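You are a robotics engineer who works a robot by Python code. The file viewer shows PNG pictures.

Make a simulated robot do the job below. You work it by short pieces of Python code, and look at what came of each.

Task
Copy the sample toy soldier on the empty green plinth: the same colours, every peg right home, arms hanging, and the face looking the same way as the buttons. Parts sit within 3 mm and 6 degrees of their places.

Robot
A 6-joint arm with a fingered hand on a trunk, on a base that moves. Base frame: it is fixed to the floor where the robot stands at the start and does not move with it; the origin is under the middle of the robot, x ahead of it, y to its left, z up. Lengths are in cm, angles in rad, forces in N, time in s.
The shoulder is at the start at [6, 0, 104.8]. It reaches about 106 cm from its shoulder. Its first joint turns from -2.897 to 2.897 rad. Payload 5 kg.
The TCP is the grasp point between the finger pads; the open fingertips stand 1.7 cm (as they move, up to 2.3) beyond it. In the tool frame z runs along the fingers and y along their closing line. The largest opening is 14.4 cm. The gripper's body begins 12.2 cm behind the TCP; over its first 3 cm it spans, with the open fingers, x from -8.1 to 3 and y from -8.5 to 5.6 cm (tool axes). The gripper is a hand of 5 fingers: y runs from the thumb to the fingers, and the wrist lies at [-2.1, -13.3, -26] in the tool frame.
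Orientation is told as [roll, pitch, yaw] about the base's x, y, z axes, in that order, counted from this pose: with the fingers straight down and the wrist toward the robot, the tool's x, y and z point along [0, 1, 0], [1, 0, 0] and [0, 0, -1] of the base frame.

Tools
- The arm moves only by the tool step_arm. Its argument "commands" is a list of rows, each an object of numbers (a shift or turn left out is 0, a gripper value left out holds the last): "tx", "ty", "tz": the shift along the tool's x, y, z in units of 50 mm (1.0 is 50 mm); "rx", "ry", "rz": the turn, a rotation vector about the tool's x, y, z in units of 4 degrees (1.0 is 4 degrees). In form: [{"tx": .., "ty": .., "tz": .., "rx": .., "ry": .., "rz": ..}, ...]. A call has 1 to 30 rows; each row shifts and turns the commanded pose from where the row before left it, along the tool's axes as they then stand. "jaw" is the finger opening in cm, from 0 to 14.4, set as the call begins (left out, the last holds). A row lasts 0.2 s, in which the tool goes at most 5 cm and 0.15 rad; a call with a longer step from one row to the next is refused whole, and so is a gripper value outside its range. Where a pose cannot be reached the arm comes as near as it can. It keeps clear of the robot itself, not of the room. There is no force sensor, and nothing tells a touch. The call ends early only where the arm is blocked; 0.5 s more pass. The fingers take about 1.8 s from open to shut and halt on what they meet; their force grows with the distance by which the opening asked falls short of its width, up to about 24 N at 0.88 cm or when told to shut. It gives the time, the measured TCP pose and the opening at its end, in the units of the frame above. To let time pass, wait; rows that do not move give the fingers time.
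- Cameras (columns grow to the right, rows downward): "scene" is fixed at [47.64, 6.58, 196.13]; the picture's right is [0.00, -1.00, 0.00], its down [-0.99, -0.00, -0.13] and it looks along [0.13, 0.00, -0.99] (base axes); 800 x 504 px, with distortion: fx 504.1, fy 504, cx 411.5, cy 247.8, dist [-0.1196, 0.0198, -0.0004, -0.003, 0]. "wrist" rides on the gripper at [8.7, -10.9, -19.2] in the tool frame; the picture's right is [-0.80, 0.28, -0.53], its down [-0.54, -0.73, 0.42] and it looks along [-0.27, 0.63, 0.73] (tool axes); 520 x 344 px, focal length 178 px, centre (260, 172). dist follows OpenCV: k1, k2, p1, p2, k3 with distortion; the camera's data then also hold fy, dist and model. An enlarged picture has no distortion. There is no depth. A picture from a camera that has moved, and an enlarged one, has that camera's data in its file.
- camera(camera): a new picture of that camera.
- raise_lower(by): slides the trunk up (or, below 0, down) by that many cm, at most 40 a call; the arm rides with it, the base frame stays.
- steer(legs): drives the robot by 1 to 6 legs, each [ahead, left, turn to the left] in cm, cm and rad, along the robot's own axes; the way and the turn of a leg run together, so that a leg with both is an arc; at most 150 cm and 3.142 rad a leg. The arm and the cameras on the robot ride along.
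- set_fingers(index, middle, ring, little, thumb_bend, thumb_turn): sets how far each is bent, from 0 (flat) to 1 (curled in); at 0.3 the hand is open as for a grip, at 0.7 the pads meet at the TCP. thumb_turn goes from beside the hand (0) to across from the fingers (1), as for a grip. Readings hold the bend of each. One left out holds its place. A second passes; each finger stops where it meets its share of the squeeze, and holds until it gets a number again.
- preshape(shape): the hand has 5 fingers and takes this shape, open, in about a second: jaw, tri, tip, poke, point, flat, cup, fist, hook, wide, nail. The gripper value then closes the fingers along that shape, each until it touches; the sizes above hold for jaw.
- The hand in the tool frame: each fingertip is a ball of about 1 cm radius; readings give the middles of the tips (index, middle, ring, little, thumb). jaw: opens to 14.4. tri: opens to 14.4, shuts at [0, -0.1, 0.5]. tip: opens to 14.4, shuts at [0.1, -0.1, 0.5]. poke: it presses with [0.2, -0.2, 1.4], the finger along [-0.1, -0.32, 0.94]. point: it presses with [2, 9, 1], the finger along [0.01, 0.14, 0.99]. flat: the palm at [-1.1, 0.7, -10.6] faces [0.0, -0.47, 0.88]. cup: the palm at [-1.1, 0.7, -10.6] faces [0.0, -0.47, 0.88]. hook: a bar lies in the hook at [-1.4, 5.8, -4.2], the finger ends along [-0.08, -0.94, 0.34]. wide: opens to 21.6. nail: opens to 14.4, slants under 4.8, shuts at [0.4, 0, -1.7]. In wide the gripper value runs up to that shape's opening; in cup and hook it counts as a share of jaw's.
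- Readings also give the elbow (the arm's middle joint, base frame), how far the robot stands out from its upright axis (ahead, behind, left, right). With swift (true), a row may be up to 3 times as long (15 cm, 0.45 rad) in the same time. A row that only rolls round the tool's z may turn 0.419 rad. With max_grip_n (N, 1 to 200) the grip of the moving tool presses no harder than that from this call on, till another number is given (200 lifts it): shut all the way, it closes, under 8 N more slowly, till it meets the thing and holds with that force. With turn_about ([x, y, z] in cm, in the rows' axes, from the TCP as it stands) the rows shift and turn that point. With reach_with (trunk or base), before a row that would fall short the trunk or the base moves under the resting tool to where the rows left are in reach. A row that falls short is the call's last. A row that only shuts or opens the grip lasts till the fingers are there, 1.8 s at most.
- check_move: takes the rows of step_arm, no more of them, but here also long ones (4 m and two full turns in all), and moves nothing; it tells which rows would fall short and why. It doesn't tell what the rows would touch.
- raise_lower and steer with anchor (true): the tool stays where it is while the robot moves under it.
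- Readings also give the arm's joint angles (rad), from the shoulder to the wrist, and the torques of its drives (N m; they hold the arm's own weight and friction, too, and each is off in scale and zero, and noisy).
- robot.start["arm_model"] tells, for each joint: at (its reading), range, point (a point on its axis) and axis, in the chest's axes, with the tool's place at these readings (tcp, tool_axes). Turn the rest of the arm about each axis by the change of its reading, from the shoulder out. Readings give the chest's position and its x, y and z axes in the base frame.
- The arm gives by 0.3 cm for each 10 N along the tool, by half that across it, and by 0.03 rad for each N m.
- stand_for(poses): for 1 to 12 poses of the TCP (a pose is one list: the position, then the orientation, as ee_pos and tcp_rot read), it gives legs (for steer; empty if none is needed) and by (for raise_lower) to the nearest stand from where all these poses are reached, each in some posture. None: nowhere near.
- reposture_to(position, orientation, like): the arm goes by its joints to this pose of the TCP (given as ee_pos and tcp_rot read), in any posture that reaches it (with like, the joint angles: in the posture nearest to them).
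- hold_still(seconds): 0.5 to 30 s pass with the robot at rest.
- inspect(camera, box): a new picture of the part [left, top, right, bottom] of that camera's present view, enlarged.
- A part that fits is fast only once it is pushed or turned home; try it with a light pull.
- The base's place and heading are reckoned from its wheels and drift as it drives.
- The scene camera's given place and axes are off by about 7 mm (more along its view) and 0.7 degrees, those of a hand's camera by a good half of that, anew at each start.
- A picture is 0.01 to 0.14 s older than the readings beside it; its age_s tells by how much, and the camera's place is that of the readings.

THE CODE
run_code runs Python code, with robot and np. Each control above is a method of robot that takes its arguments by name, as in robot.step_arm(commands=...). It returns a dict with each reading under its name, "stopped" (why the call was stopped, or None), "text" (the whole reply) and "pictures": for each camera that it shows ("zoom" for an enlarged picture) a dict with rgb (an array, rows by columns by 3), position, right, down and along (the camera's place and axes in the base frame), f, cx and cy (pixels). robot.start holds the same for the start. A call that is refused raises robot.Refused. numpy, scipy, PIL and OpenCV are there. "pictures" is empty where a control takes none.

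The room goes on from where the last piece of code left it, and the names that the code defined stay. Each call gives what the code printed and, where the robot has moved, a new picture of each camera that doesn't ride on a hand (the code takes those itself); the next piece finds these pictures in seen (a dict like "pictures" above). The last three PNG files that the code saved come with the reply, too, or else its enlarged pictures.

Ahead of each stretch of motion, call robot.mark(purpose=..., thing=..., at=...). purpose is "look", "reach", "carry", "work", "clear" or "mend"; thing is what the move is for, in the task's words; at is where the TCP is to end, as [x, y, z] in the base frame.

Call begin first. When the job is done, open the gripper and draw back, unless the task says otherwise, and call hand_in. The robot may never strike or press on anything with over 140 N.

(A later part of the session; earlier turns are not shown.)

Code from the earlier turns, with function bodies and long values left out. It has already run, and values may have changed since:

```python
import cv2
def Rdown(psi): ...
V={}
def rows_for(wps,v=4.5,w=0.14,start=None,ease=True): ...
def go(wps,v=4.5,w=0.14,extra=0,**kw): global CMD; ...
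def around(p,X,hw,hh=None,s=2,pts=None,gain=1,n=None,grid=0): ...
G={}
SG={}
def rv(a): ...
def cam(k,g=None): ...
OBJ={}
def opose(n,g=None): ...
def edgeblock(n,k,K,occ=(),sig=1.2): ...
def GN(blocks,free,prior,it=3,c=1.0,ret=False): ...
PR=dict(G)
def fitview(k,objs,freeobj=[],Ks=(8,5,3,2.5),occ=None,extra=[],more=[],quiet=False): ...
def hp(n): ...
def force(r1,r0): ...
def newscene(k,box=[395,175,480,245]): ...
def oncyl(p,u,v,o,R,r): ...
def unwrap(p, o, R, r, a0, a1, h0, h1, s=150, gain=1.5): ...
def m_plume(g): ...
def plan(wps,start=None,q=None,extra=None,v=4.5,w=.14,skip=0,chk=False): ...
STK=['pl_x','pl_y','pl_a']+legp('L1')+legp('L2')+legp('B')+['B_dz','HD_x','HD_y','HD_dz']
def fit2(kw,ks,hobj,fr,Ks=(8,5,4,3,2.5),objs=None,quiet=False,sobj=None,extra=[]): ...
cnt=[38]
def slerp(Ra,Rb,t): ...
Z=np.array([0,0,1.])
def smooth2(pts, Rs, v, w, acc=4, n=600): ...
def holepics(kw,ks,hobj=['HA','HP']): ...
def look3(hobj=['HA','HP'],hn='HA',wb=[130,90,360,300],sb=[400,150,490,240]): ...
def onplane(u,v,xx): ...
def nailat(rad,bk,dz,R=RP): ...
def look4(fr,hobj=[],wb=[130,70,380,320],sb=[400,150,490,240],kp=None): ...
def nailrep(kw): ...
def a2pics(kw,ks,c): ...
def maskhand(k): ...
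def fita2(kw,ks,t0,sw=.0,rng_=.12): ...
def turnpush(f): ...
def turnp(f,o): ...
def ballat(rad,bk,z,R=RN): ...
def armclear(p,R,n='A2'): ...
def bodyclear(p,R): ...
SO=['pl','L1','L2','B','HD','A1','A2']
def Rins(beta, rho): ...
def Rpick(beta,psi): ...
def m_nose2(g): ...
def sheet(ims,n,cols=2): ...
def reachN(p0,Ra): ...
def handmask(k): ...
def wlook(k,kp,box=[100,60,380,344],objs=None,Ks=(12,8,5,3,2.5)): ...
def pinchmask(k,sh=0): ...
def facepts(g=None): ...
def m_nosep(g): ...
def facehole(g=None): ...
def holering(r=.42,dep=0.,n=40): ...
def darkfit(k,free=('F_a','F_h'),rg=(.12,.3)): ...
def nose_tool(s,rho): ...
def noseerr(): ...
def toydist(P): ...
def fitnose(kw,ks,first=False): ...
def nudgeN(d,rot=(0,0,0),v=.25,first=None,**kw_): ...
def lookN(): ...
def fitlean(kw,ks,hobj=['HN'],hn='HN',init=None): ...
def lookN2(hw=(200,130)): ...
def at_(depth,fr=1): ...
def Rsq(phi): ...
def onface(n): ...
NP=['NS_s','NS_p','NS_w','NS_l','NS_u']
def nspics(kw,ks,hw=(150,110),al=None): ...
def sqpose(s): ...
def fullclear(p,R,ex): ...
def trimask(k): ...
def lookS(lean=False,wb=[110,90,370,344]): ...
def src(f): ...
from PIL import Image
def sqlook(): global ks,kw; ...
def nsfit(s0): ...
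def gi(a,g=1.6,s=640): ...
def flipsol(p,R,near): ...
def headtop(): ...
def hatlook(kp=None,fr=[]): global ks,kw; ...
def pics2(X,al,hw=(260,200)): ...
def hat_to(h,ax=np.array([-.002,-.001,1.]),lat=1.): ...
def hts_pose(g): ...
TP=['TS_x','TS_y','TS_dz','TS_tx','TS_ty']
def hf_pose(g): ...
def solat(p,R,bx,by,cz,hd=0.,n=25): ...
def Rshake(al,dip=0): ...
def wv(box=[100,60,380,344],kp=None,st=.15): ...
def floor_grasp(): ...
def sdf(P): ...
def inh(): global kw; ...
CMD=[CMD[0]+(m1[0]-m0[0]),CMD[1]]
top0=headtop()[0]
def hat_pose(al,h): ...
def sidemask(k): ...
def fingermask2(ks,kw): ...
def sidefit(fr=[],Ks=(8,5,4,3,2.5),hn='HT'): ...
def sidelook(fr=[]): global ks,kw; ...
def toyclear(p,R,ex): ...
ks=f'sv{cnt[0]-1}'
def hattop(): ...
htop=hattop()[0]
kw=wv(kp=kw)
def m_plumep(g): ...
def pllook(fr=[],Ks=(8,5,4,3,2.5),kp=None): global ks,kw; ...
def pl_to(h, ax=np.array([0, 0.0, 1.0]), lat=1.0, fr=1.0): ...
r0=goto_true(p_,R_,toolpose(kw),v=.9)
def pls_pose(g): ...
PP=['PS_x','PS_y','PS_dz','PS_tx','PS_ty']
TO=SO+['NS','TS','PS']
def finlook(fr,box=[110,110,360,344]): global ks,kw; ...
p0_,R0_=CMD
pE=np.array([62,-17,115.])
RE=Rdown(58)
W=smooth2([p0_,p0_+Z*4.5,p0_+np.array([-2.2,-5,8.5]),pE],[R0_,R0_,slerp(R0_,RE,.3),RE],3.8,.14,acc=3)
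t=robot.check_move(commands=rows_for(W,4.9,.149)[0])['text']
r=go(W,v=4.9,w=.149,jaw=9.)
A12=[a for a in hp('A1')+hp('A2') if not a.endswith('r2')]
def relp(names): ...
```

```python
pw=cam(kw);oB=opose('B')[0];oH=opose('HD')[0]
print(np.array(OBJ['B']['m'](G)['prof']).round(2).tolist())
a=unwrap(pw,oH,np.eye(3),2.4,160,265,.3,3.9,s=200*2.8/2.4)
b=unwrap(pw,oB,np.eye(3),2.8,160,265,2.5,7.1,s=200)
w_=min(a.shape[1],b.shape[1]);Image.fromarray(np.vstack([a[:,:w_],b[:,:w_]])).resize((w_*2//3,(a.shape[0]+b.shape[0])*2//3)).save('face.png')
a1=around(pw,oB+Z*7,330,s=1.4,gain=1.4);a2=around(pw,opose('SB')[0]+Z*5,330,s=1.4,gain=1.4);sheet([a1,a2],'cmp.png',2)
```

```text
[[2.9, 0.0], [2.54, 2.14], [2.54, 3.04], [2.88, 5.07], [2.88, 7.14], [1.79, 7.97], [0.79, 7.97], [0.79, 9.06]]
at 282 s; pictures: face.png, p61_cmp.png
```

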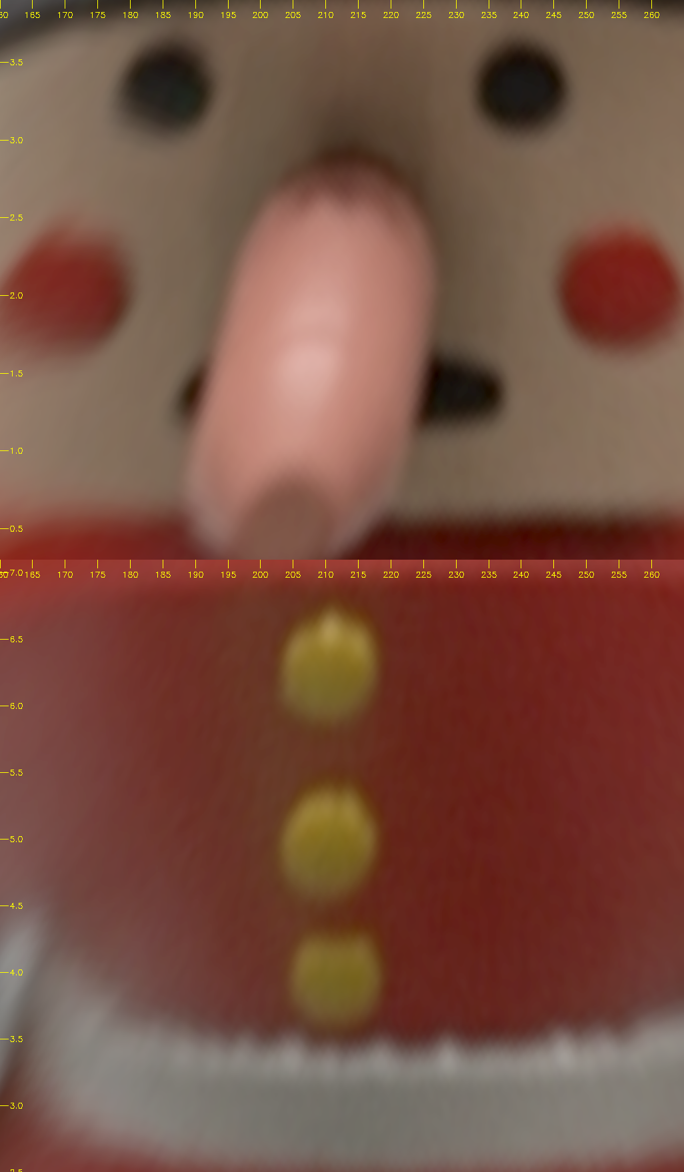

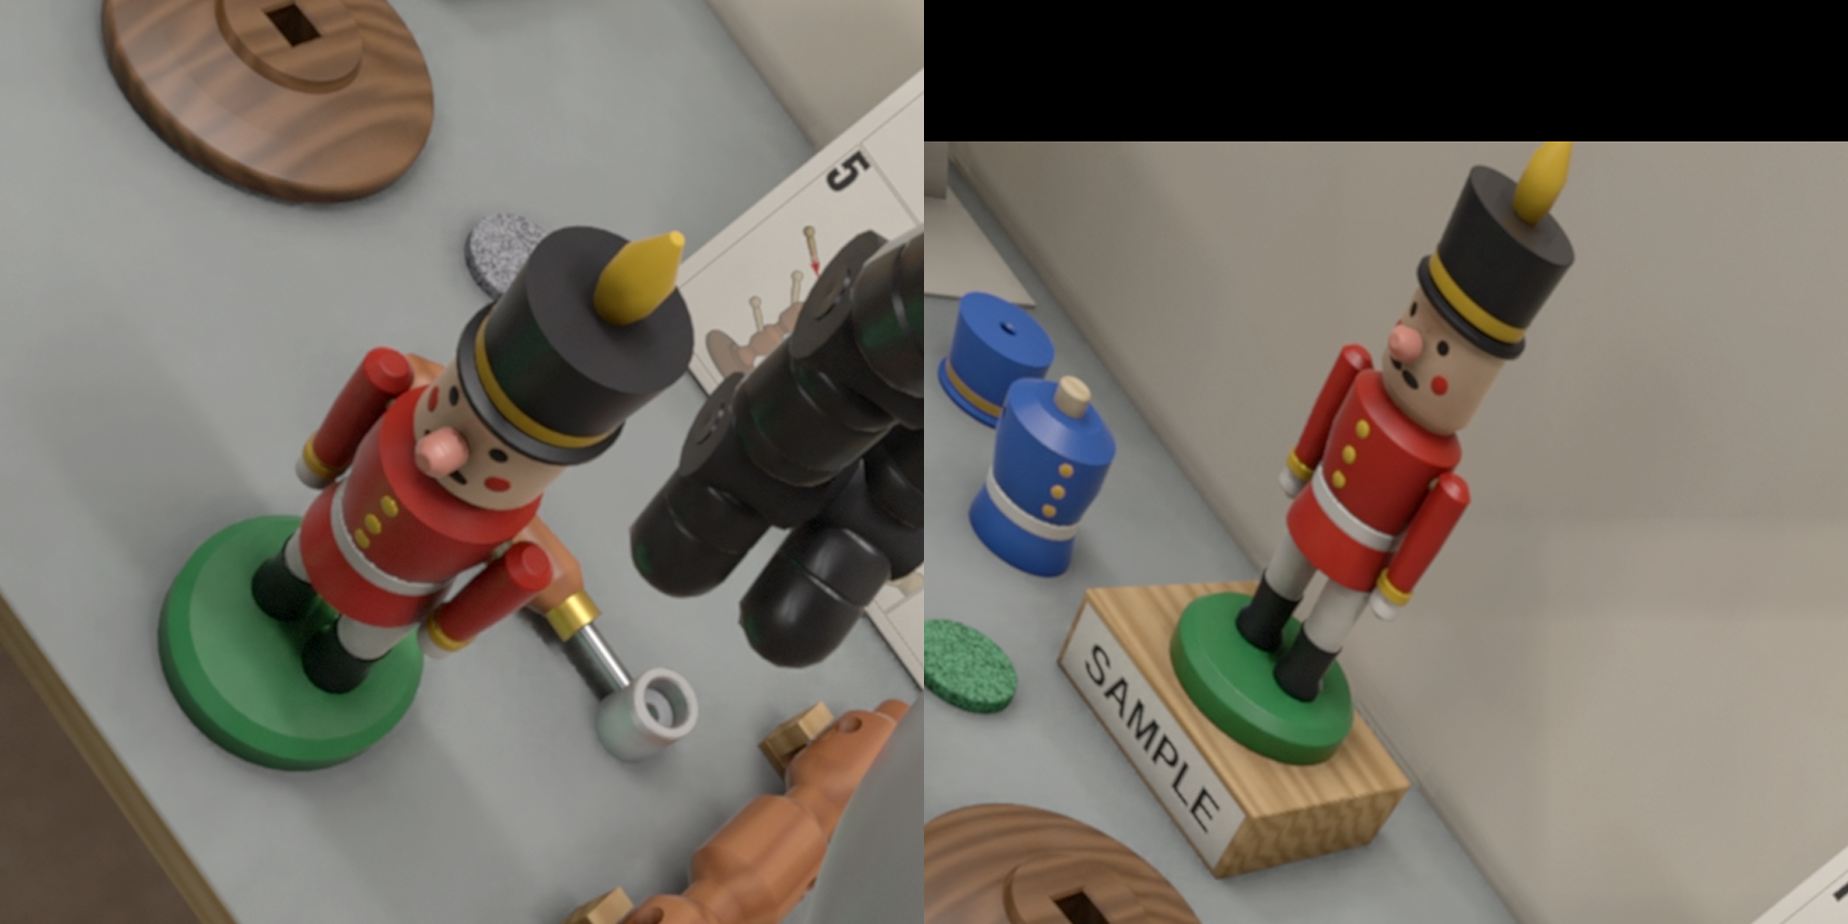

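```python
for k in('w89','w109','w110','w112',kw):
    for a in A12:PR[a]=G[a]
    for K in(5,3,2.5):
        EB=[b for b in[edgeblock(n,k,K,TO) for n in('A1','A2')]+[edgeblock(n,ks,K,TO,sig=.8) for n in('A1','A2')] if b];GN(EB,A12,PR,it=3,c=max(.6,K/4))
    print(k,{a:round(float(G[a]),3) for a in('A1_t0','A1_r0','A1_r1','A2_t0','A2_r0','A2_r1')})
s0=robot.start['pictures']['scene']['rgb'];s1=robot.camera(camera='scene')['pictures']['scene']['rgb']
d=np.abs(cv2.GaussianBlur(s0.astype(np.float32),(3,3),0)-cv2.GaussianBlur(s1.astype(np.float32),(3,3),0)).max(2)
Image.fromarray(np.vstack([np.hstack([s0,s1]),np.hstack([np.repeat(np.clip(d*4,0,255)[...,None],3,2).astype(np.uint8),((s0.astype(int)+s1)//2).astype(np.uint8)])])).save('diff.png')
```

```text
w89 {'A1_t0': -0.024, 'A1_r0': -0.021, 'A1_r1': -0.028, 'A2_t0': -0.063, 'A2_r0': 0.008, 'A2_r1': -0.036}
w109 {'A1_t0': -0.031, 'A1_r0': -0.016, 'A1_r1': -0.031, 'A2_t0': -0.063, 'A2_r0': 0.008, 'A2_r1': -0.036}
w110 {'A1_t0': -0.031, 'A1_r0': -0.013, 'A1_r1': -0.032, 'A2_t0': -0.06, 'A2_r0': 0.009, 'A2_r1': -0.035}
w112 {'A1_t0': -0.03, 'A1_r0': -0.014, 'A1_r1': -0.032, 'A2_t0': -0.06, 'A2_r0': 0.011, 'A2_r1': -0.035}
w114 {'A1_t0': -0.035, 'A1_r0': -0.015, 'A1_r1': -0.031, 'A2_t0': -0.099, 'A2_r0': 0.009, 'A2_r1': -0.037}
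at 282 s; pictures: diff.png
```

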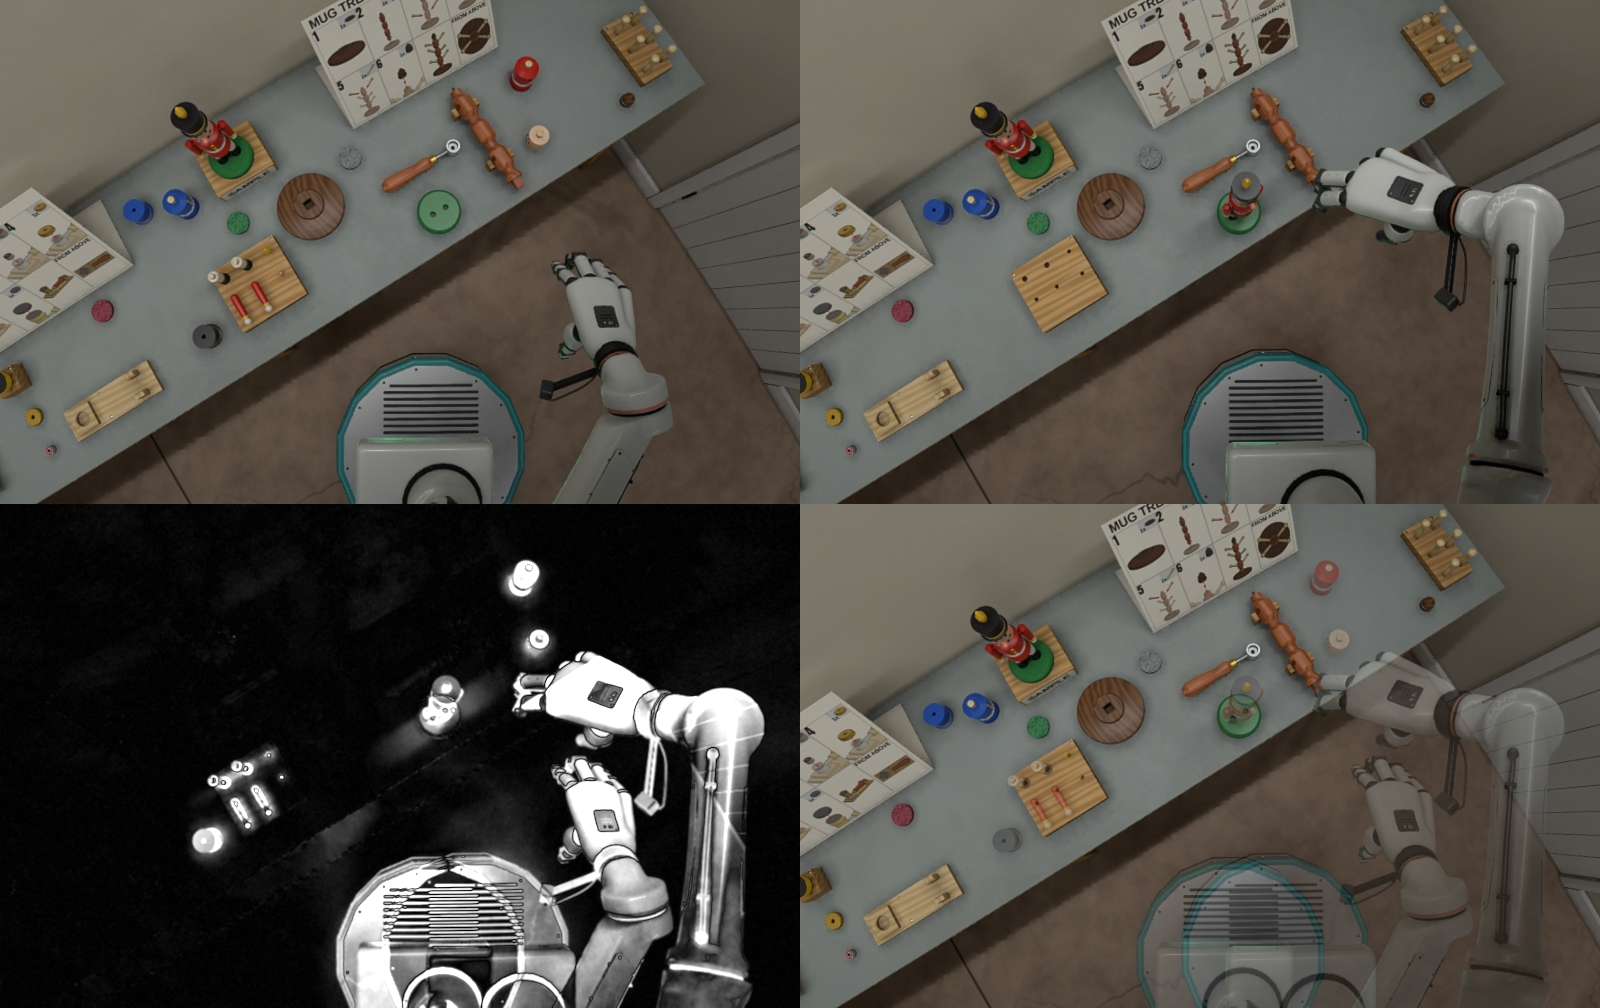

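Request:
hand_in()

```text
Handed in.
```

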